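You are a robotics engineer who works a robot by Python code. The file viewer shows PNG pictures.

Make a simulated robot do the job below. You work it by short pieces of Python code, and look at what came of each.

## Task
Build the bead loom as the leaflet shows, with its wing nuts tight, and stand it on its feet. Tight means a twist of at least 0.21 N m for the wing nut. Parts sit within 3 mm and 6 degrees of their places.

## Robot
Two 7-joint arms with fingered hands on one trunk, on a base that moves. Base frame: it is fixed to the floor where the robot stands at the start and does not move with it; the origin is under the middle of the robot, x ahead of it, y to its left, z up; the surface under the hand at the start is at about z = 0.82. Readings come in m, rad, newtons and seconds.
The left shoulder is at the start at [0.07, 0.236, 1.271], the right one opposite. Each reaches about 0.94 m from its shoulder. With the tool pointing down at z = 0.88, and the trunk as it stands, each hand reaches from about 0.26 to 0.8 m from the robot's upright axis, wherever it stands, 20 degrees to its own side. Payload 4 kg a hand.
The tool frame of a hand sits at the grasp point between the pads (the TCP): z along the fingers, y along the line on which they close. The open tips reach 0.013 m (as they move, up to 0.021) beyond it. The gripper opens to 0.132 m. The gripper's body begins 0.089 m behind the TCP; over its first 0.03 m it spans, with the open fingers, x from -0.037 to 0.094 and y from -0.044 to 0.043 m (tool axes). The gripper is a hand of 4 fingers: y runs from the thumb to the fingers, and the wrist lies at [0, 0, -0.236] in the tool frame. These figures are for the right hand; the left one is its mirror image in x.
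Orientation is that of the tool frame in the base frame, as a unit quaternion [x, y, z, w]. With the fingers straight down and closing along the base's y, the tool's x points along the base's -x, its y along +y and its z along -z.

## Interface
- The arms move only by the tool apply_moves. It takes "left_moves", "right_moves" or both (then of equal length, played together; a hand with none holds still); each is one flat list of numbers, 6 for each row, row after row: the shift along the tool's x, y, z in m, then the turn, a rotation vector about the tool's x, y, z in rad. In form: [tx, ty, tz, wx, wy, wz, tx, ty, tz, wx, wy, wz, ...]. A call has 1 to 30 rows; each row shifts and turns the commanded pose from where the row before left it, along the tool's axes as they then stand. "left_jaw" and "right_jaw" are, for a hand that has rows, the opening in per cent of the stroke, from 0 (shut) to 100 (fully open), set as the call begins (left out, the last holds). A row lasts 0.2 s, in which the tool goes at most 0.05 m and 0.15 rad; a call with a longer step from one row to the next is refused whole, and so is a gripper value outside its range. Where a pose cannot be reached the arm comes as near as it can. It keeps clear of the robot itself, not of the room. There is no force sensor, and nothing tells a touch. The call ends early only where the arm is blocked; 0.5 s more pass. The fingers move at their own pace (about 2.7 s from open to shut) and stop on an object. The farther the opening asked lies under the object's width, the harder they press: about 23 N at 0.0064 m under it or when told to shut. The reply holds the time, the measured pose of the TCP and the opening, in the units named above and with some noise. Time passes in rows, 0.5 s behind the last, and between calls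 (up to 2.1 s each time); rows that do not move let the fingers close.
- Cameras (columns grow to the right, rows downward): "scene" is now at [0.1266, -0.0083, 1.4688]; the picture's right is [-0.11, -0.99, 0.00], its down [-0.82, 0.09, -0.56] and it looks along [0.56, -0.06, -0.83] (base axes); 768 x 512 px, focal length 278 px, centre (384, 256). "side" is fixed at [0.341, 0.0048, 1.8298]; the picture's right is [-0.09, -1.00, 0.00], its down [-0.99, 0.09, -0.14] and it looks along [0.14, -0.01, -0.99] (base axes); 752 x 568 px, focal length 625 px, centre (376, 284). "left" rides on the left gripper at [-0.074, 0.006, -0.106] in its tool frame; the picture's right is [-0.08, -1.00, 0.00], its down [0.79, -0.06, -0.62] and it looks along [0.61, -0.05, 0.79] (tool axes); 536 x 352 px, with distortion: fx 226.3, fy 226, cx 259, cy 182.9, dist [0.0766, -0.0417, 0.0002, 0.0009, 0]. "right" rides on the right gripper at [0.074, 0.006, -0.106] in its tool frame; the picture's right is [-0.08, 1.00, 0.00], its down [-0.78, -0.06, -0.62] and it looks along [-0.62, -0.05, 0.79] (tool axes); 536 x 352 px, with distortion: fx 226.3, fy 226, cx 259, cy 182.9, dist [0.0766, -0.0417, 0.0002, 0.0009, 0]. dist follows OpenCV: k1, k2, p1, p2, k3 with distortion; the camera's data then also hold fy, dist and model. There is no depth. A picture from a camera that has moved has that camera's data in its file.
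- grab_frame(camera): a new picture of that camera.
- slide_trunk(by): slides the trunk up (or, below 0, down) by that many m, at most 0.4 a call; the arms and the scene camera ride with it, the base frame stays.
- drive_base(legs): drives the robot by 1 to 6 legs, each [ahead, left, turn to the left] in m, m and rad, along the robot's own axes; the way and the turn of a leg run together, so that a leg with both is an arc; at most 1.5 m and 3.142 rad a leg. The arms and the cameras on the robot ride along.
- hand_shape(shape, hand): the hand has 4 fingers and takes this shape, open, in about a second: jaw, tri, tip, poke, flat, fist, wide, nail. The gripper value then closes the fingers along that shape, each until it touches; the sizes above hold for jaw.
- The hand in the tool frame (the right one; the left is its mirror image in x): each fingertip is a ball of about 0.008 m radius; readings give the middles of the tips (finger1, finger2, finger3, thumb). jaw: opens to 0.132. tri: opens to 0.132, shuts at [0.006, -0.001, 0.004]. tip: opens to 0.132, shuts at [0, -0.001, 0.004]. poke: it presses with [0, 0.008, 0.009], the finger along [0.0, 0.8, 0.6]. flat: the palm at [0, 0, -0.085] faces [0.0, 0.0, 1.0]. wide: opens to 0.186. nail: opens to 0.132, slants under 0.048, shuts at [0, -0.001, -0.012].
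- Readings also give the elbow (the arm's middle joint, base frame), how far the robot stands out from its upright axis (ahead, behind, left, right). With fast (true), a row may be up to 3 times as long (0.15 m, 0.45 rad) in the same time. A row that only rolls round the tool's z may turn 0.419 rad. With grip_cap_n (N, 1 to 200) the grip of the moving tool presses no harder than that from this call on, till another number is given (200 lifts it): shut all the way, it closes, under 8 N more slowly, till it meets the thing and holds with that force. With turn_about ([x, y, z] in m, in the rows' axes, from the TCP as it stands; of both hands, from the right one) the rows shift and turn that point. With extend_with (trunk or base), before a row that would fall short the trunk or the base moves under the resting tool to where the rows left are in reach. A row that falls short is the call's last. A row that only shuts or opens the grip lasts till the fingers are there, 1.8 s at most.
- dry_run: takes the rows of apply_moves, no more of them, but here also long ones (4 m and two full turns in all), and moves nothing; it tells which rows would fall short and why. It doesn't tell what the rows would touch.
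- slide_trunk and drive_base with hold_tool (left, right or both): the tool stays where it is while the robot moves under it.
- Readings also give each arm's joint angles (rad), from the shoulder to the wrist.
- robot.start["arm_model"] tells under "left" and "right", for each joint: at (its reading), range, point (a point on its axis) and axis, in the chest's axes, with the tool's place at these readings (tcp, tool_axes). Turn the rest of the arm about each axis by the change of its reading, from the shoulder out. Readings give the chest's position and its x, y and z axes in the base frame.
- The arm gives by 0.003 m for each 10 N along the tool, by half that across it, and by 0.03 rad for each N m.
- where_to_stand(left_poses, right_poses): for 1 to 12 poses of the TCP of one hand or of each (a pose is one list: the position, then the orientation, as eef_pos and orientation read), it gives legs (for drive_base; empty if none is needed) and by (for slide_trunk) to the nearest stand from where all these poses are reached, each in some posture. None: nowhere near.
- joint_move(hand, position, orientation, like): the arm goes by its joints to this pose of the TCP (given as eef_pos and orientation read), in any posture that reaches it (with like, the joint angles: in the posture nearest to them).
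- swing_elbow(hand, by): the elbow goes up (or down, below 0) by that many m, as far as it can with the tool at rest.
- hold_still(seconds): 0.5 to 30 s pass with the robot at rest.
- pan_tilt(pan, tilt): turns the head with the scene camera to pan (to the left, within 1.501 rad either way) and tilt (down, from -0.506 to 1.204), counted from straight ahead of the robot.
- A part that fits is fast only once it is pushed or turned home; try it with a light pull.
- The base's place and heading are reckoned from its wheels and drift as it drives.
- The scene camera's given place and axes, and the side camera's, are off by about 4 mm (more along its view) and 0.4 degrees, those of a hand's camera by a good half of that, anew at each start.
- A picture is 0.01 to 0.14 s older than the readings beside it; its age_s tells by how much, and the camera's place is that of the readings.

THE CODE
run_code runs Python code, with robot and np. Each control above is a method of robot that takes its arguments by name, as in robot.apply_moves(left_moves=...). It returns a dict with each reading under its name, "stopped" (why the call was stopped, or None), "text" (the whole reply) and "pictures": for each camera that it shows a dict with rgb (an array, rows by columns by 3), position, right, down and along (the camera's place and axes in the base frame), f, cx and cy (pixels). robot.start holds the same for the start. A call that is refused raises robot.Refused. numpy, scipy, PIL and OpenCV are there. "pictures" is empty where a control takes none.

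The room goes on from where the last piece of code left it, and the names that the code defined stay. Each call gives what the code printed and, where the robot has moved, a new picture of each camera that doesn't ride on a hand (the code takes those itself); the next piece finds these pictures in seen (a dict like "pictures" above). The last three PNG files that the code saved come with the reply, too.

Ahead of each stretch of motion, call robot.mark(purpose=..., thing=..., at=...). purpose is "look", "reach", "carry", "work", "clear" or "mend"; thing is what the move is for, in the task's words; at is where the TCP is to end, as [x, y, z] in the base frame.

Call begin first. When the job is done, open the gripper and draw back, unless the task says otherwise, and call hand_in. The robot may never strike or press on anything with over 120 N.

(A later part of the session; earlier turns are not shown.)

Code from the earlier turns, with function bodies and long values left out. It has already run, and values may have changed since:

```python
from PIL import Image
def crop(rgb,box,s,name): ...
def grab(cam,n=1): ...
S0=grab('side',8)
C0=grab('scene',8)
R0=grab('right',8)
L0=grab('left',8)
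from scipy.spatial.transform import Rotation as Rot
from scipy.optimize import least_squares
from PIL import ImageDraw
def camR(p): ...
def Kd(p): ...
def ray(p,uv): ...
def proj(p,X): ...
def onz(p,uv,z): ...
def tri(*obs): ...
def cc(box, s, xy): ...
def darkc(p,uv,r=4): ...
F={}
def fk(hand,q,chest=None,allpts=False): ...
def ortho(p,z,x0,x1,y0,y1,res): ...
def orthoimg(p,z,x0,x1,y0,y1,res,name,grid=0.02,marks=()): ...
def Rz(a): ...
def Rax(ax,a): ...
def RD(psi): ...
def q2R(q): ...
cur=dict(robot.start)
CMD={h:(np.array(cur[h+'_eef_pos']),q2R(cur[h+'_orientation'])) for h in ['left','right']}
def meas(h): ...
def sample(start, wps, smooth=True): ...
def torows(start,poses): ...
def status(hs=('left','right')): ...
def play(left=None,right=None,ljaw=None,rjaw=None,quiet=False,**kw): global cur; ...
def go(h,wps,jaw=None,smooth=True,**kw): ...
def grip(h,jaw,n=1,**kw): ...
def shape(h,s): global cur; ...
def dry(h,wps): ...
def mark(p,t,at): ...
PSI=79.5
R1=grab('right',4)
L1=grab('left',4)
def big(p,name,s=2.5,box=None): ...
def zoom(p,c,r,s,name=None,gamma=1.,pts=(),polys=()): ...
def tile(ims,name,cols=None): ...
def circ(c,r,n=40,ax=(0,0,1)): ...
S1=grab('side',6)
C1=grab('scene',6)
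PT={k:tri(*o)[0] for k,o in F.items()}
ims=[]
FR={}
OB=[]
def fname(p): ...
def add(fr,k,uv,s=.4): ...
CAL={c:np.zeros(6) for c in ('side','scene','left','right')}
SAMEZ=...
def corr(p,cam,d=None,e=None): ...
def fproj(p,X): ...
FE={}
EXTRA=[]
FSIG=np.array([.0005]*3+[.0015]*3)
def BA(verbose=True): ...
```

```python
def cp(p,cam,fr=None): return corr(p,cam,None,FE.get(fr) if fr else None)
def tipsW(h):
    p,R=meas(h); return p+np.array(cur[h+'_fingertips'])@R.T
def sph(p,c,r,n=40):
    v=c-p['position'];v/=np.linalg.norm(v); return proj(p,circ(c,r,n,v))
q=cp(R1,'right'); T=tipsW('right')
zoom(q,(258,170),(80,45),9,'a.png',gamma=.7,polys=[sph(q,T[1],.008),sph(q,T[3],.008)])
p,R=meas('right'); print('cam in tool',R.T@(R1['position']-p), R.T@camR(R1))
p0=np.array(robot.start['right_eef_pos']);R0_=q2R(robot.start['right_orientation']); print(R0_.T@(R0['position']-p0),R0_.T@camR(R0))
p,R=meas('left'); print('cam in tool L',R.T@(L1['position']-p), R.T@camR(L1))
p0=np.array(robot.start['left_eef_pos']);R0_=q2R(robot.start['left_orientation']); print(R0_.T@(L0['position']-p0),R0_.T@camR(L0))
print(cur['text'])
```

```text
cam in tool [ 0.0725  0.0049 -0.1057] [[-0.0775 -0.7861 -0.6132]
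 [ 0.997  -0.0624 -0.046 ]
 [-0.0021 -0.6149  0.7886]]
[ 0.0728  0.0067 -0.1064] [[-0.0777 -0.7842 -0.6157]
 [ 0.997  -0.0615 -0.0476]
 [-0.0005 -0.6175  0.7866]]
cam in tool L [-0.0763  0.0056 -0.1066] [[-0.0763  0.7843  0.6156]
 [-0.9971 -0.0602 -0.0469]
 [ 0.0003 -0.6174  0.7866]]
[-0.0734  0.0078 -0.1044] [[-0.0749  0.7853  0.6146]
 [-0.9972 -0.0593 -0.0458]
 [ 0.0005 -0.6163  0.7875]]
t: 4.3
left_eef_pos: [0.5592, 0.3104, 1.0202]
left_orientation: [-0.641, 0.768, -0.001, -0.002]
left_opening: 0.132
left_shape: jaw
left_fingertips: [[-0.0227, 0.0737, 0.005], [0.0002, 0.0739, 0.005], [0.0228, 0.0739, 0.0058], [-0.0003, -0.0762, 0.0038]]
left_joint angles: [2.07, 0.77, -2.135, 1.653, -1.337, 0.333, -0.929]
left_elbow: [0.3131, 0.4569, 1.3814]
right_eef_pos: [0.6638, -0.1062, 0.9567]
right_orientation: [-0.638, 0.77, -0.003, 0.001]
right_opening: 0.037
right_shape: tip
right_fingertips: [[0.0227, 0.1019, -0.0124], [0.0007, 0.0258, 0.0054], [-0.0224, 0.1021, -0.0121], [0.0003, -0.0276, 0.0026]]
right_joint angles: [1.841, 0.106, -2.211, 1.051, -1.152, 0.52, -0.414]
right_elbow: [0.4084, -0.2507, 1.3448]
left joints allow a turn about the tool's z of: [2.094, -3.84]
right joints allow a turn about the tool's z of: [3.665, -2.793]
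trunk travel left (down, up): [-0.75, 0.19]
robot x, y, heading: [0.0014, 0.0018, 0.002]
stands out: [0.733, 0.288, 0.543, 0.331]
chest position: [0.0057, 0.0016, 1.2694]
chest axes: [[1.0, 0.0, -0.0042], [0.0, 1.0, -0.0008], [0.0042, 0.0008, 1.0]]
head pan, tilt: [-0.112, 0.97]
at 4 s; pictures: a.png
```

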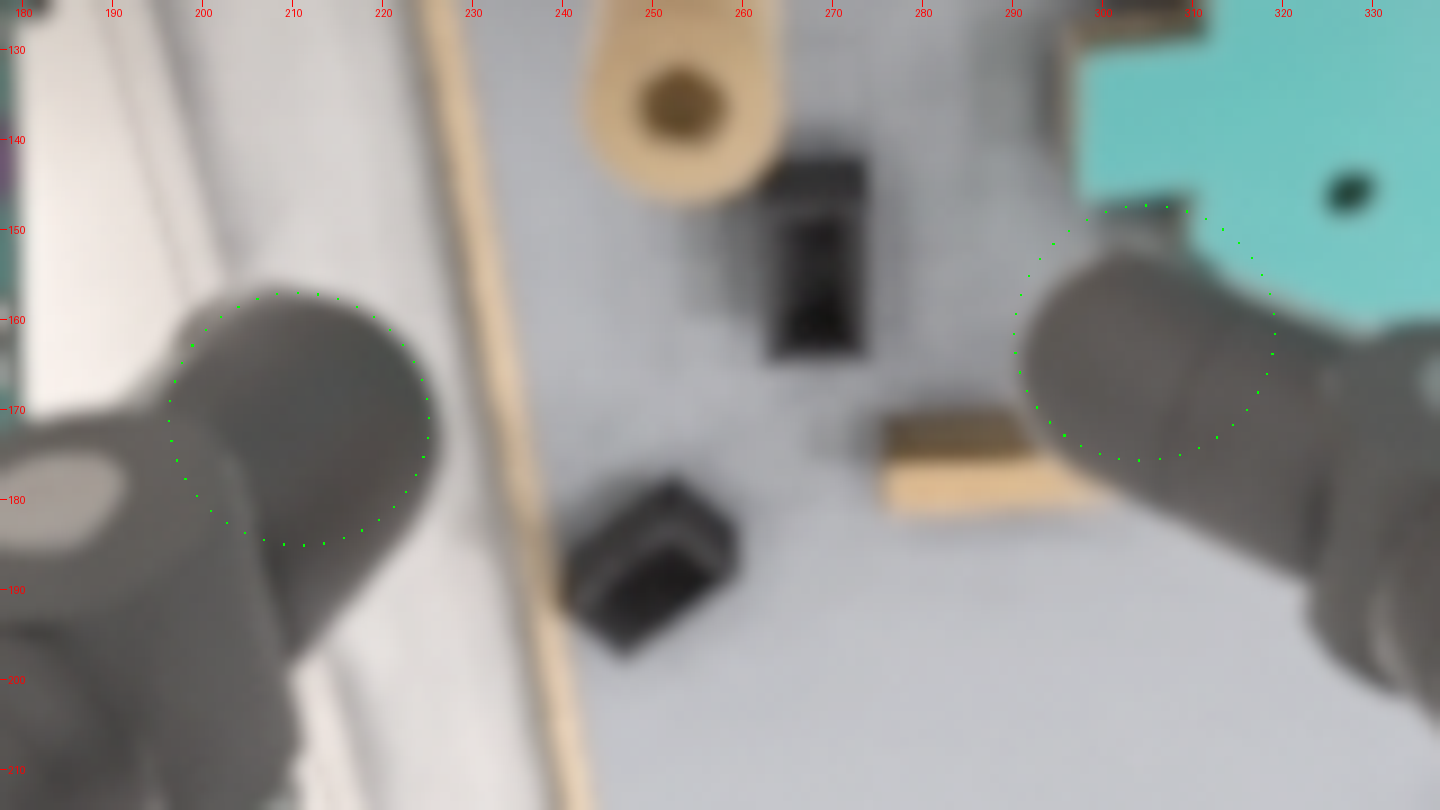

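```python
CT={'left':[],'right':[]}   # samples of camera-in-tool
def addCT(h,p,pos,R): CT[h].append((R.T@(p['position']-pos),R.T@camR(p)))
for h,a,b in (('right',R0,R1),('left',L0,L1)):
    addCT(h,a,np.array(robot.start[h+'_eef_pos']),q2R(robot.start[h+'_orientation'])); addCT(h,b,*meas(h))
NOM={'right':np.array([.074,.006,-.106]),'left':np.array([-.074,.006,-.106])}
def camtool(h):
    n=len(CT[h]); m=np.mean([c[0] for c in CT[h]],0); w=n/.0009**2; w0=1/.0003**2
    return (m*w+NOM[h]*w0)/(w+w0),Rot.from_matrix([c[1] for c in CT[h]]).mean().as_matrix()
def toolof(h,p):
    t,Rc=camtool(h); R=camR(p)@Rc.T; return p['position']-R@t,R
LASTT={'left':4.3,'right':4.3}
def look(h,n=4):
    p=grab(h,n)
    if cur['t']!=LASTT[h]: addCT(h,p,*meas(h)); LASTT[h]=cur['t']
    p['tool']=toolof(h,p); p['tips']=np.array(cur[h+'_fingertips']); p['cmd']=CMD[h]; return p
BIAS={}
def bias(h,p=None,show=True):
    p=p or look(h,1); t,R=toolof(h,p); BIAS[h]=(t-CMD[h][0],R@CMD[h][1].T)
    if show: print(h,'tool',t,'bias mm',np.round(BIAS[h][0]*1e3,2),'mrad',np.round(Rot.from_matrix(BIAS[h][1]).as_rotvec()*1e3,1))
    return t,R
def B(h,pos,R=None,*a):  # waypoint corrected by the last bias
    return (np.array(pos,float)-BIAS[h][0],None if R is None else BIAS[h][1].T@R)+a
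bias('right');bias('left')
PIN=np.array([0.0003,-0.001,0])
Rg=RD(PSI); tg=np.r_[PT['tube1'][:2],.903]-Rg@PIN
mark('reach','first spacer',tg)
go('right',[B('right',tg+[0,0,.025],Rg,.02),B('right',tg,Rg,.012)])
R2=look('right');bias('right',R2)
q=cp(R2,'right'); t,R=R2['tool']; T=t+R2['tips']@R.T
zoom(q,(258,160),(80,60),8,'a.png',gamma=.8,polys=[sph(q,T[1],.008),sph(q,T[3],.008),proj(q,circ(PT['tube1'],.008)),proj(q,circ(PT['tube1']-[0,0,.08],.008))])
```

```text
right tool [ 0.6649 -0.1053  0.9562] bias mm [-0.59  1.66  1.24] mrad [-4.7 -4.2 -3.6]
left tool [0.5601 0.3123 1.021 ] bias mm [0.14 2.33 0.95] mrad [-4.8  1.7 -4.5]
right t=5.8 pos [ 0.6671 -0.1061  0.9035] err mm [-1.3  0.8  1.7] rot mrad [-1.4  1.2  2.7] open 0.037 q [1.738, 0.086, -2.238, 0.977, -1.091, 0.496, -0.435]
right tool [ 0.6689 -0.1048  0.9027] bias mm [0.5  2.04 0.94] mrad [-0.8 -0.6  2.9]
at 6 s; pictures: scene, side, a.png
```

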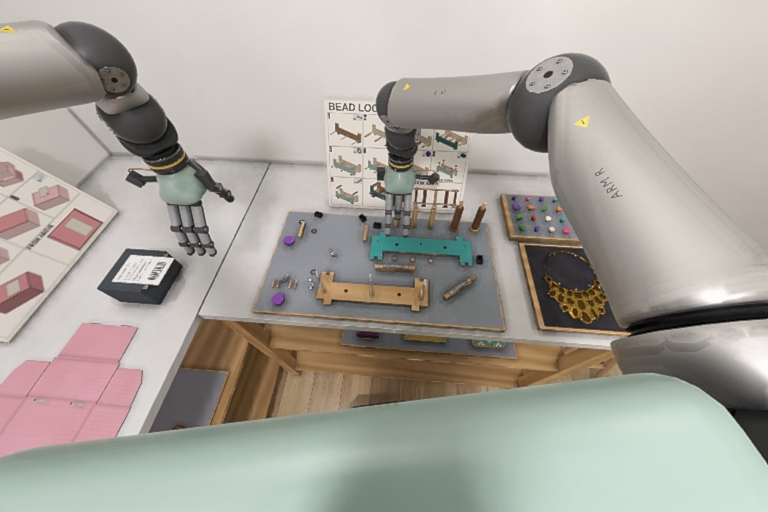

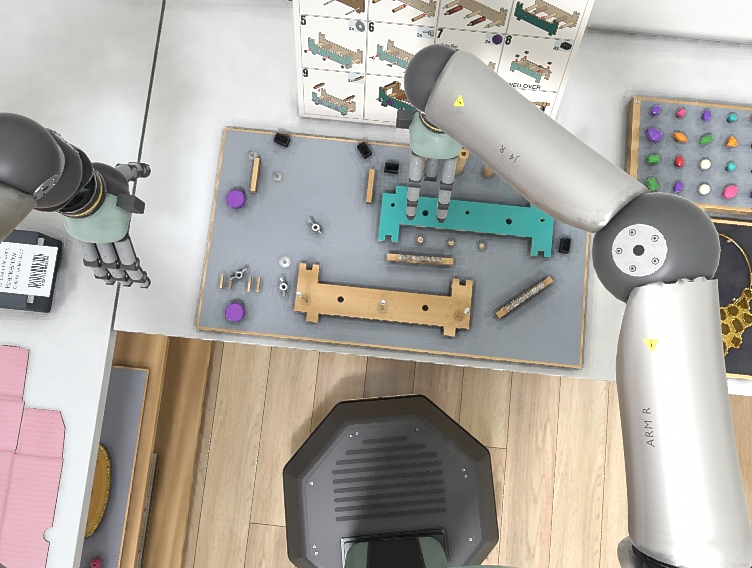

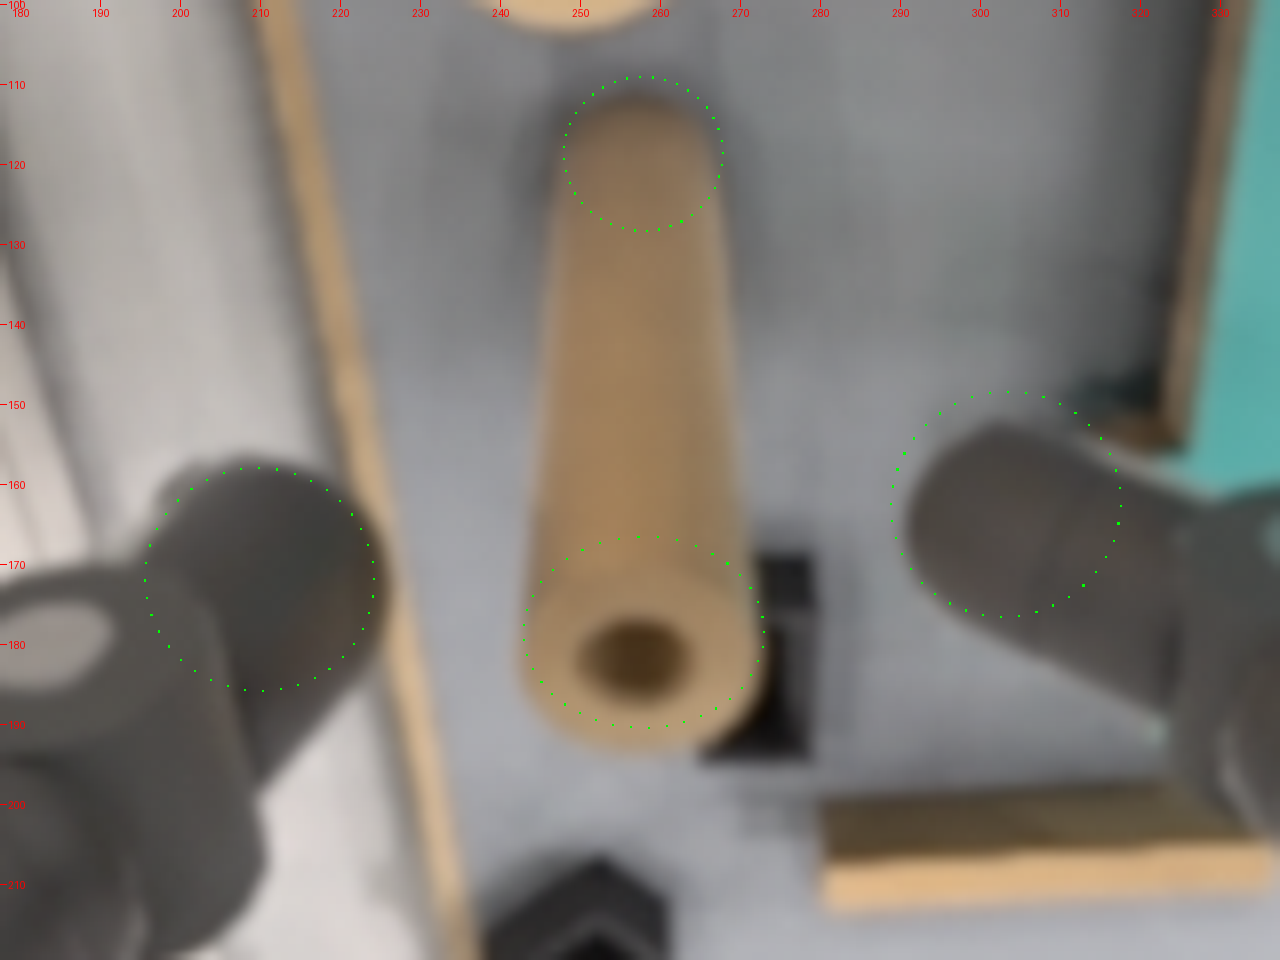

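```python
FR['R2']=('right',R2)
big(R2,'r.png')
def show(fr,keys=None,name='a.png'):
    c,p=FR[fr]; q=cp(p,c,fr); ims=[]
    for k in keys or PT:
        if np.dot(PT[k]-p['position'],p['along'])<=0.3*np.linalg.norm(PT[k]-p['position']): continue
        uv=proj(q,PT[k])
        if 4<uv[0]<p['rgb'].shape[1]-4 and 4<uv[1]<p['rgb'].shape[0]-4:
            im=zoom(p,uv,14,9,pts=[uv]); ImageDraw.Draw(im).text((100,235),fr+' '+k,fill=(255,255,0)); ims.append(im)
    tile(ims,name,min(6,len(ims)))
show('R2',['t1','t2','t3','t4','tube1','tube2','tube3','peg1','wh2','knob2'])
```

```text
at 6 s; pictures: r.png, a.png
```

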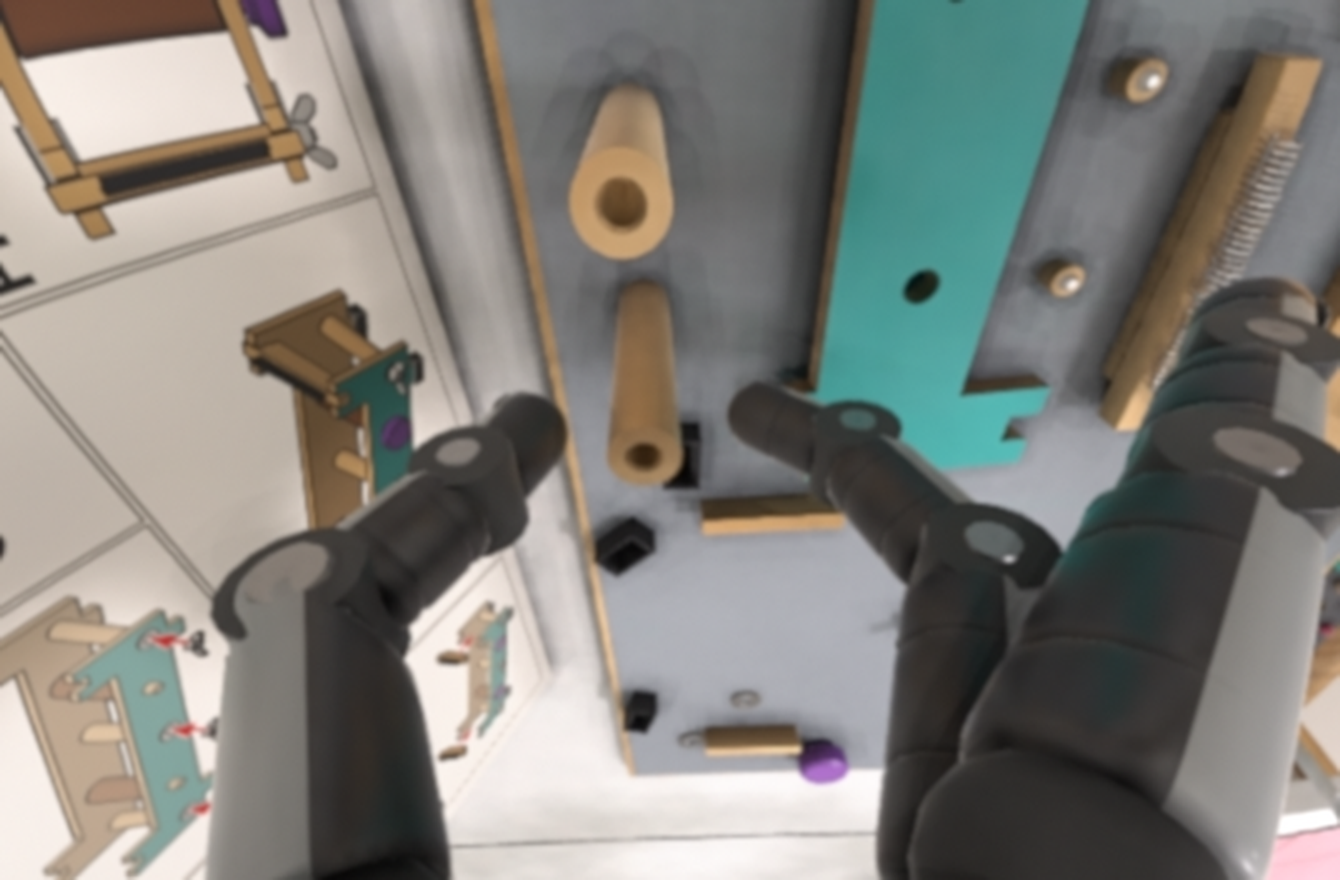

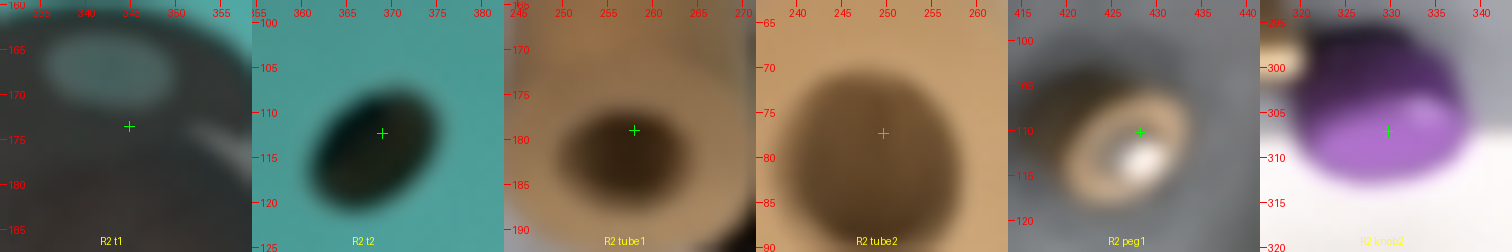

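```python
RB={'right':[np.array([-.0005,.001,.0012])],'left':[np.array([-.0002,.0012,.0003])]}  # running bias samples (true - commanded)
def look(h,n=4):
    p=grab(h,n); e,Re=meas(h)
    new=cur['t']!=LASTT[h]
    if new: addCT(h,p,e,Re); LASTT[h]=cur['t']
    t,R=toolof(h,p); m=(t+e)/2; R=Rot.from_matrix([R,R,Re]).mean().as_matrix()
    if new: RB[h].append(m-CMD[h][0])
    prior=CMD[h][0]+np.median(RB[h][-6:],0)
    f=m if np.linalg.norm(m-prior)>.003 else .6*m+.4*prior
    ct,cR=camtool(h); p['raw']=(t,e); p['position']=f+R@ct; p['right'],p['down'],p['along']=(R@cR).T
    p['tool']=(f,R); p['tips']=np.array(cur[h+'_fingertips']); p['cmd']=CMD[h]; return p
def bias(h,p=None,show=True):
    p=p or look(h,1); t,R=p['tool']; w=Rot.from_matrix(R@CMD[h][1].T).as_rotvec()
    BIAS[h]=(t-CMD[h][0],Rot.from_rotvec(w*.5).as_matrix())
    if show: print(h,'tool',t,'bias mm',np.round(BIAS[h][0]*1e3,2),'mrad',np.round(w*1e3,1),'cam-eef',np.round((p['raw'][0]-p['raw'][1])*1e3,1))
    return t,R
add('R2','t2',darkc(R2,(368,114),10),.25);add('R2','tube1',darkc(R2,(257,182),10),.3);add('R2','tube2',(248.4,80.7),.3);add('R2','peg1',(426.5,111.8),.5);add('R2','knob2',(329.5,308.4),.6)
FSIG=np.array([.0008]*3+[.0015]*3)
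BA(['tube1','tube2','tube3','rodL','wh1','t1'])
p,R=CMD['right']
play(right=[(p+R@[-.001,0,0],R)]*2,rjaw=0,grip_cap_n=10)
print(cur['right_fingertips'])
R3=look('right');bias('right',R3)
zoom(R3,(258,160),(80,60),8,'a.png',gamma=.8)
```

```text
cost 22.223355761827825 n 271 129
side [-1.5 -0.6 -5.  -0.2 -1.2 -4.5] +- [2.3 2.3 2.8 2.3 2.3 1.9]
scene [ 1.3 -0.4 -7.   1.6 -2.1 -0.9] +- [2.1 2.1 2.4 2.9 2.9 2.4]
left [-0.4 -0.1 -0.   1.  -0.2 -0.8] +- [0.9 1.2 1.4 1.7 1.9 1.8]
right [ 1.1 -0.9  1.9  0.  -0.6  0.5] +- [1.1 1.2 1.5 1.8 2.  2. ]
rodL [0.461  0.1087 0.9409] [0.7 0.8 1.6]
t1 [ 0.6059 -0.0419  0.8438] [0.8 0.8 1.8]
tube1 [ 0.6683 -0.105   0.9113] [0.9 1.  1.7]
tube2 [ 0.6588 -0.154   0.9112] [0.9 1.  1.8]
tube3 [ 0.6497 -0.2031  0.9112] [1.2 1.2 1.8]
wh1 [0.459  0.0545 0.8403] [0.7 0.7 1.7]
S0 rms 0.15 [0. 0. 0. 0. 0. 0.] []
C0 rms 0.24 [ 0.1 -0.  -0.1  0.1 -0.2 -0.1] []
R0 rms 0.19 [ 0.1 -0.1 -0.4  0.2  0.1  0.2] []
L0 rms 0.22 [-0.1 -0.4 -0.4  0.7 -0.4 -0. ] []
R1 rms 0.14 [-0.1  0.5  0.5 -0.9 -0.7 -0.4] []
L1 rms 0.20 [-0.   0.4  0.4 -0.3  0.3 -0.2] []
R2 rms 0.11 [ 0.3 -0.5 -0.   0.6  0.5  0.4] []
right t=6.6 pos [ 0.6679 -0.1057  0.9012] err mm [-0.7  0.2 -0.6] rot mrad [-1.4  1.2  2.7] open 0.024 q [1.737, 0.08, -2.238, 0.972, -1.091, 0.496, -0.435]
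[[0.0227, 0.1019, -0.0124], [-0.0009, 0.0185, 0.0053], [-0.0224, 0.1021, -0.0121], [0.0001, -0.0209, 0.003]]
right tool [ 0.6683 -0.1053  0.9019] bias mm [-0.27  0.64  0.17] mrad [-0.8 -0.4  1.8] cam-eef [0.9 0.7 1. ]
at 7 s; pictures: scene, side, a.png
```

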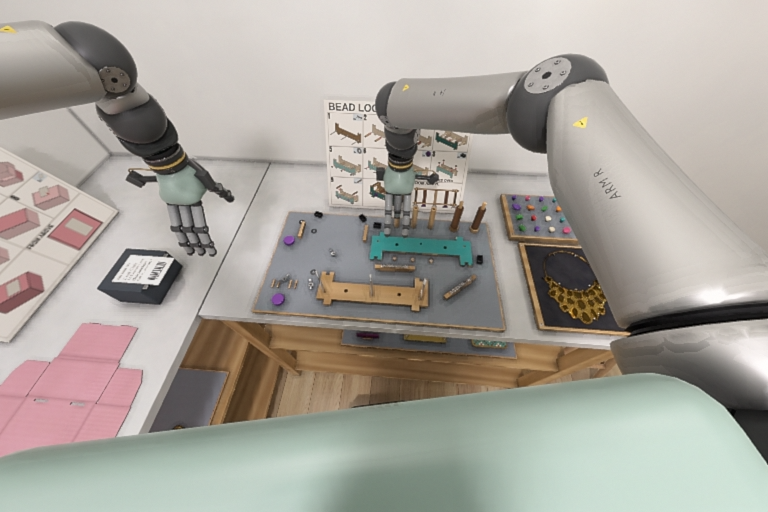

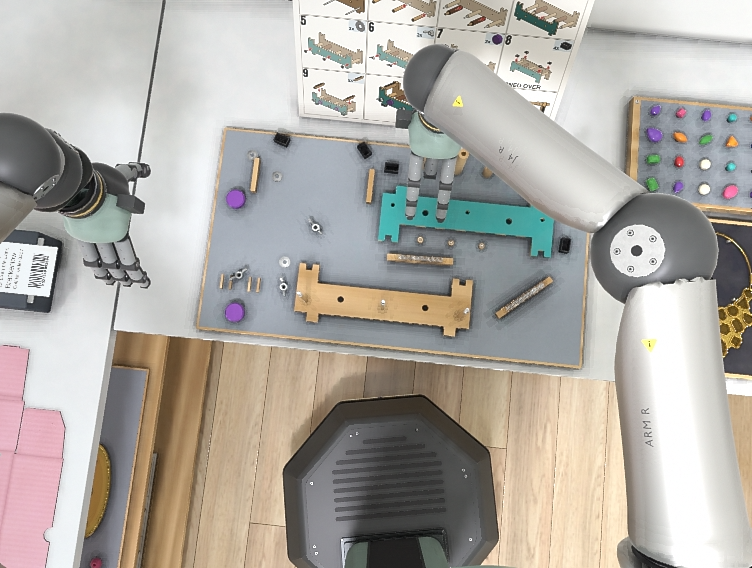

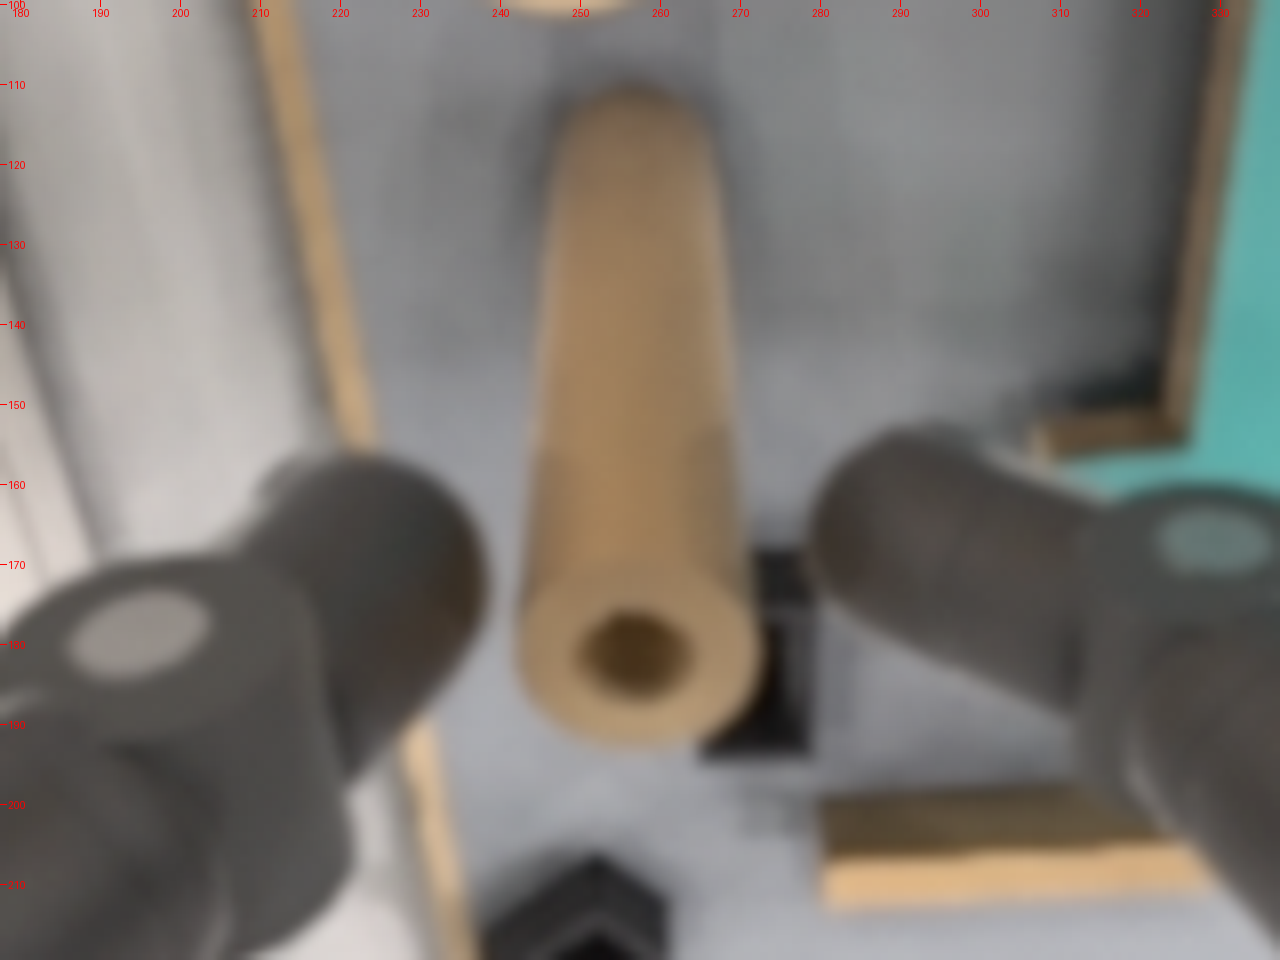

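```python
grip('right',0)
print(cur['right_fingertips'])
R4=look('right');bias('right',R4)
zoom(R4,(258,160),(80,60),8,'a.png',gamma=.8)
```

```text
right t=7.6 pos [ 0.6681 -0.1057  0.9012] err mm [-0.5  0.2 -0.6] rot mrad [-1.4  1.2  2.7] open 0.0149 q [1.737, 0.08, -2.238, 0.972, -1.091, 0.496, -0.435]
[[0.0234, 0.0977, -0.0068], [0.0006, 0.0132, 0.0038], [-0.0231, 0.0975, -0.0069], [0.0, -0.0155, 0.0026]]
right tool [ 0.6684 -0.1053  0.9017] bias mm [-0.16  0.56 -0.11] mrad [-1.  -0.1  2. ] cam-eef [0.7 0.7 0.9]
at 8 s; pictures: scene, side, a.png
```

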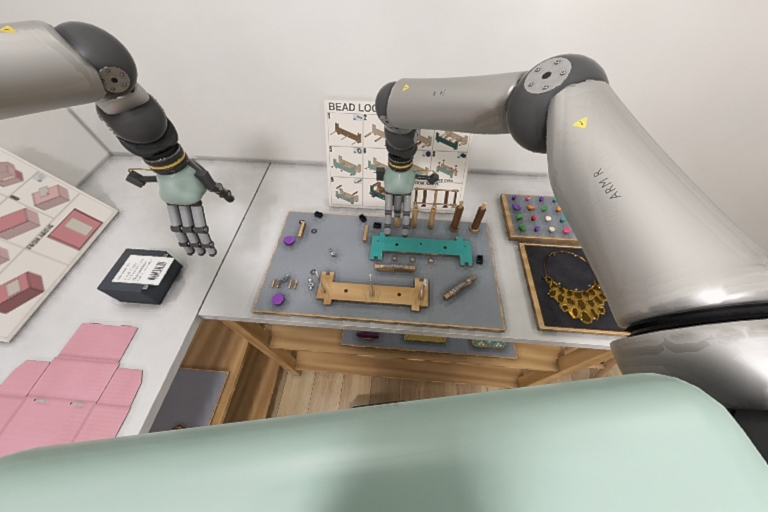

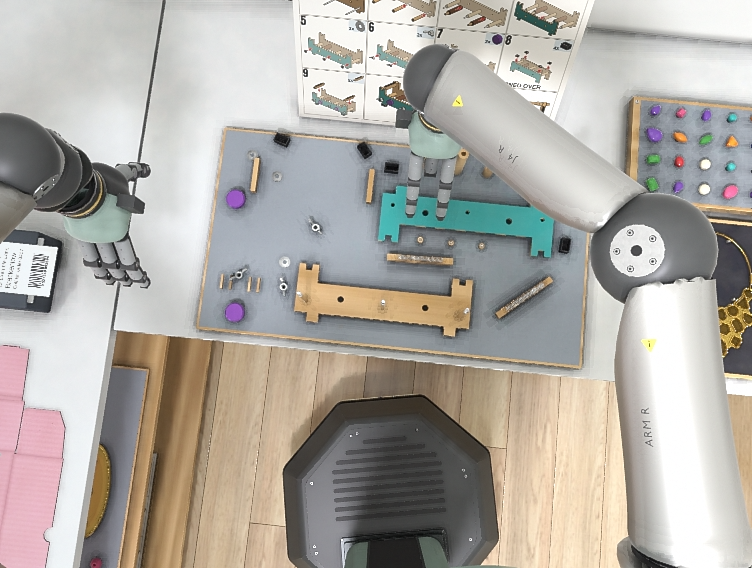

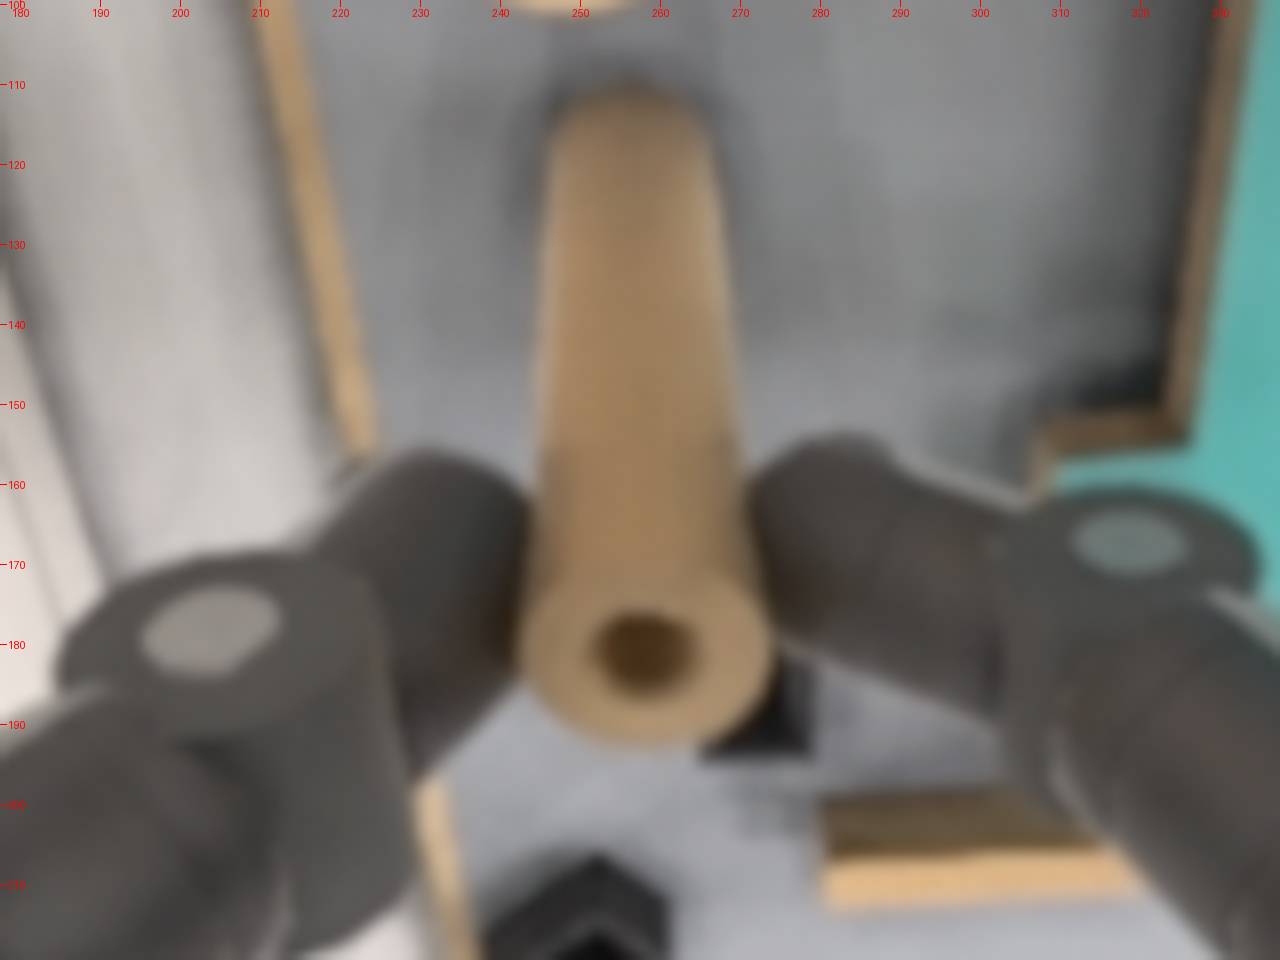

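```python
ZM=.8308  # mat
g0=R4['tool'][0].copy(); hang=g0[2]-ZM
tg=np.r_[PT['rodL'][:2],PT['rodL'][2]+hang+.024]-Rg@PIN
mark('carry','first spacer',np.r_[tg[:2],g0[2]+.0095])
go('right',[B('right',g0+[0,0,.03],None,.015),B('right',[g0[0]-.05,g0[1]+.05,tg[2]-.015],None,.04),B('right',tg+[.04,-.04,.008],None,.04),B('right',tg,None,.025)])
R5=look('right');bias('right',R5);L5=look('left')
big(R5,'r.png'); zoom(R5,(258,140),(60,60),9,'a.png',pts=[proj(cp(R5,'right'),PT['rodL'])])
```

```text
right t=10.9 pos [0.4593 0.1085 1.0353] err mm [-0.9 -0.1 -0.5] rot mrad [-1.4  1.2  2.7] open 0.0144 q [2.03, -0.106, -1.861, 1.566, -1.227, 0.459, 0.291]
right tool [0.46   0.109  1.0354] bias mm [-0.21  0.41 -0.37] mrad [-1.9  1.5  2.3] cam-eef [ 1.4  0.8 -0.1]
at 11 s; pictures: scene, side, r.png, a.png
```

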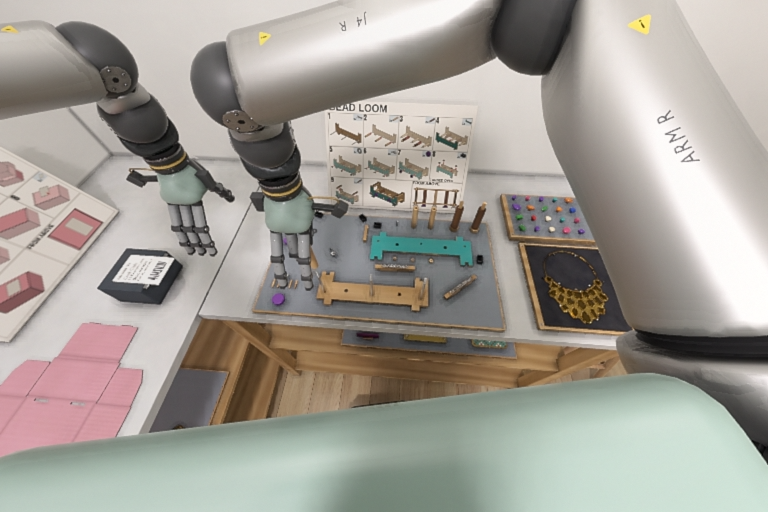

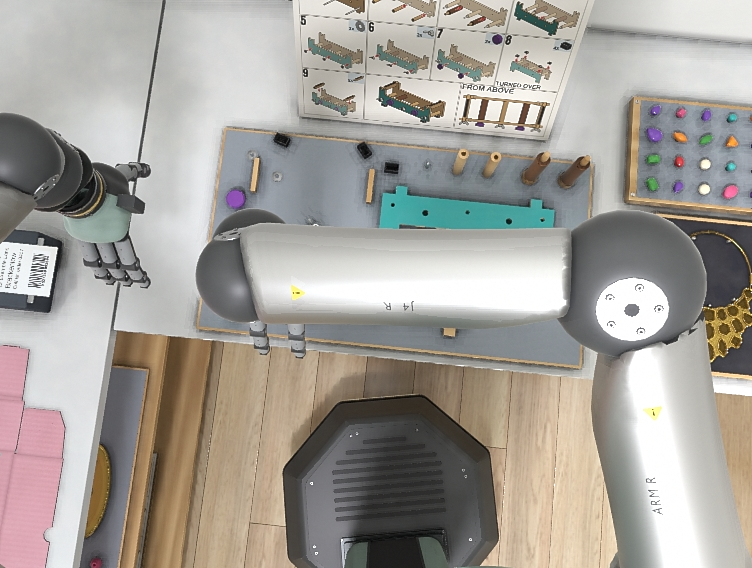

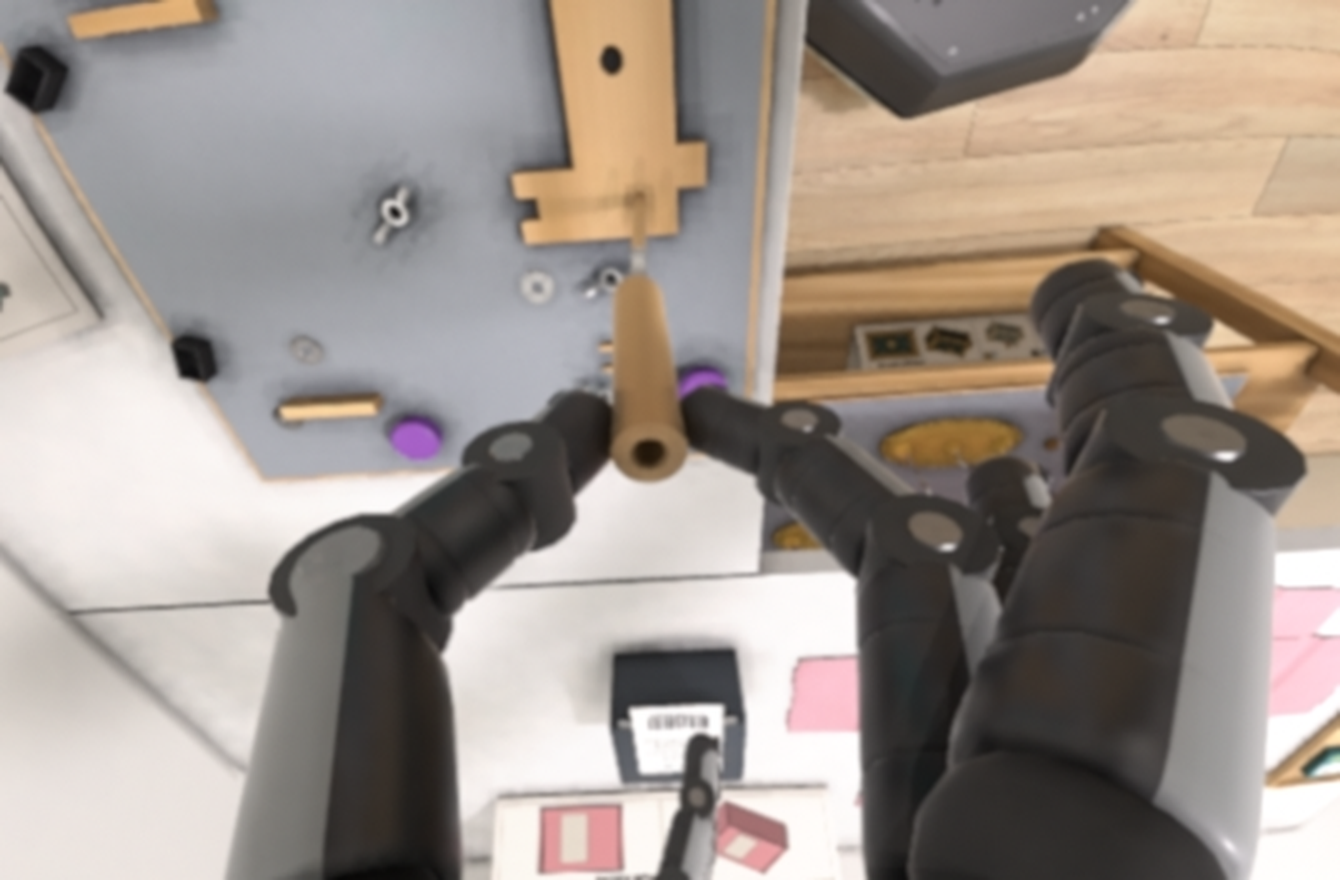

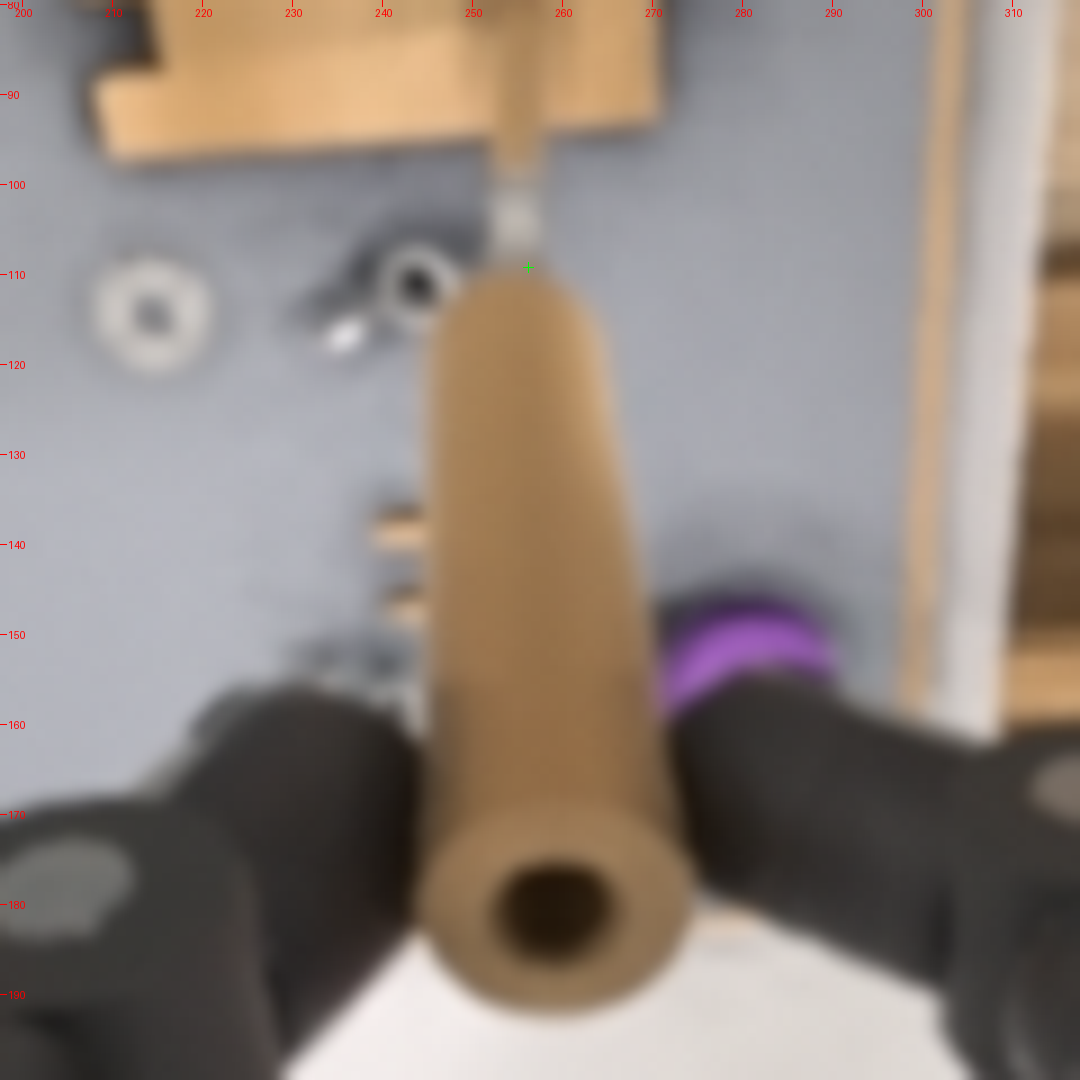

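```python
from scipy.ndimage import map_coordinates, gaussian_filter, gaussian_filter1d
def edge_find(img,uv,nrm,w=3.,pol=0):
    t=np.arange(-w-1,w+1.01,.125); tan=np.stack([-nrm[:,1],nrm[:,0]],1); prof=0
    for o in (-.7,0,.7):
        P_=uv[:,None]+t[None,:,None]*nrm[:,None]+o*tan[:,None]
        prof=prof+np.stack([map_coordinates(img[...,c],[P_[...,1],P_[...,0]],order=3,mode='nearest',prefilter=False) for c in range(img.shape[2])],-1)/3
    g=np.gradient(prof,t,axis=1); m=np.linalg.norm(g,axis=2) if pol==0 else np.clip(pol*g.sum(2),0,None)
    m=m*np.exp(-.5*(t/(1.3*w))**2); m[:,np.abs(t)>w]=0
    i=m.argmax(1); s=m.max(1); ok=(np.abs(t[i])<w-.1)&(uv[:,0]>2)&(uv[:,1]>2)&(uv[:,0]<img.shape[1]-3)&(uv[:,1]<img.shape[0]-3)
    return uv+t[i][:,None]*nrm,np.where(ok,s,0)
def efit(views,model,x0,sig,ws=(4,2.5,1.5,1.5),minS=4,verbose=True):
    # views: list of corrected pictures; model(x,p,iview)-> list of (N,3) polylines
    x=np.array(x0,float); sig=np.array(sig,float); imgs=[p.get('img',p['rgb']).astype(float) for p in views]
    for w in ws:
        data=[]
        for j,p in enumerate(views):
            for k,pl in enumerate(model(x,p,j)):
                uv=fproj(p,pl); tg_=np.gradient(uv,axis=0); tg_/=np.linalg.norm(tg_,axis=1,keepdims=True)+1e-12; n=np.stack([tg_[:,1],-tg_[:,0]],1)
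                e,s=edge_find(imgs[j],uv,n,w); wt=np.clip(s/15,0,1)*(s>minS)
                if 'mask' in p: wt=wt*p['mask'](e)
                data.append((j,k,e,n,wt))
        def res(x):
            M=[model(x,p,j) for j,p in enumerate(views)]
            return np.concatenate([((fproj(views[j],M[j][k])-e)*n).sum(1)*wt/.35 for j,k,e,n,wt in data]+[(x-x0)/sig])
        s=least_squares(res,x,x_scale=np.minimum(sig,.01),loss='soft_l1'); x=s.x
    if verbose: print('efit',np.round(x,4),'sd',np.round(np.sqrt(np.diag(np.linalg.inv(s.jac.T@s.jac)))*1e3,2),'rms px %.2f'%(.35*np.sqrt(np.mean(s.fun**2))))
    return x
def arc(c,ax,r,p,a0,a1,n=14):
    # angle 0 points toward the camera
    ax=ax/np.linalg.norm(ax); a=p['position']-c; a=a-ax*(a@ax); a/=np.linalg.norm(a); b=np.cross(ax,a)
    t=np.radians(np.linspace(a0,a1,n))[:,None]; return c+r*(a*np.cos(t)+b*np.sin(t))
def sides(c0,c1,r,p,s0=0.,s1=1.,n=14):
    ax=(c1-c0)/np.linalg.norm(c1-c0); a=p['position']-c0; a=a-ax*(a@ax); d=np.linalg.norm(a); a/=d; b=np.cross(ax,a)
    t=np.linspace(s0,s1,n)[:,None]; cs=r/d; sn=np.sqrt(1-cs*cs)
    return [c0+(c1-c0)*t+r*(a*cs+sg*b*sn) for sg in (1,-1)]
def tube_axis(x,L=.08):
    top=np.array(x[:3]); d=np.array([x[3],x[4],-1.]); d/=np.linalg.norm(d); return top,top+L*d,d
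def tube_model(x,p,j):
    top,bot,d=tube_axis(x); r=x[5]
    return [arc(top,d,r,p,115,245),arc(top,d,x[6],p,0,340,18),arc(bot,d,r,p,-75,75)]+sides(top,bot,r,p,.38,.97)
def polys(p,pls): return [fproj(p,pl) for pl in pls]
FR['R5']=('right',R5)
q=cp(R5,'right'); t,R=R5['tool']
top0=t+R@PIN+[0,0,.08-hang]
x=efit([q],tube_model,[*top0,0,0,.008,.0035],[.003,.003,.0005,.1,.1,.0005,.001]); print(tube_axis(x))
ql=cp(L5,'left')
tile([zoom(R5,(258,145),(45,55),9,polys=polys(q,tube_model(x,q,0))),zoom(L5,proj(ql,tube_axis(x)[1]),(45,55),9,polys=polys(ql,tube_model(x,ql,0)),pts=[proj(ql,PT['rodL'])])],'a.png')
show('R5',['wh1','wcorner','wash1','nutA','nutB','knob2'],'b.png')
```

```text
efit [ 0.4589  0.1089  1.0453  0.0379 -0.018   0.0075  0.0036] sd [0.21 0.8  1.04 1.83 5.12 0.09 0.08] rms px 0.40
(array([0.4589, 0.1089, 1.0453]), array([0.4619, 0.1075, 0.9654]), array([ 0.0379, -0.018 , -0.9991]))
at 11 s; pictures: a.png, b.png
```

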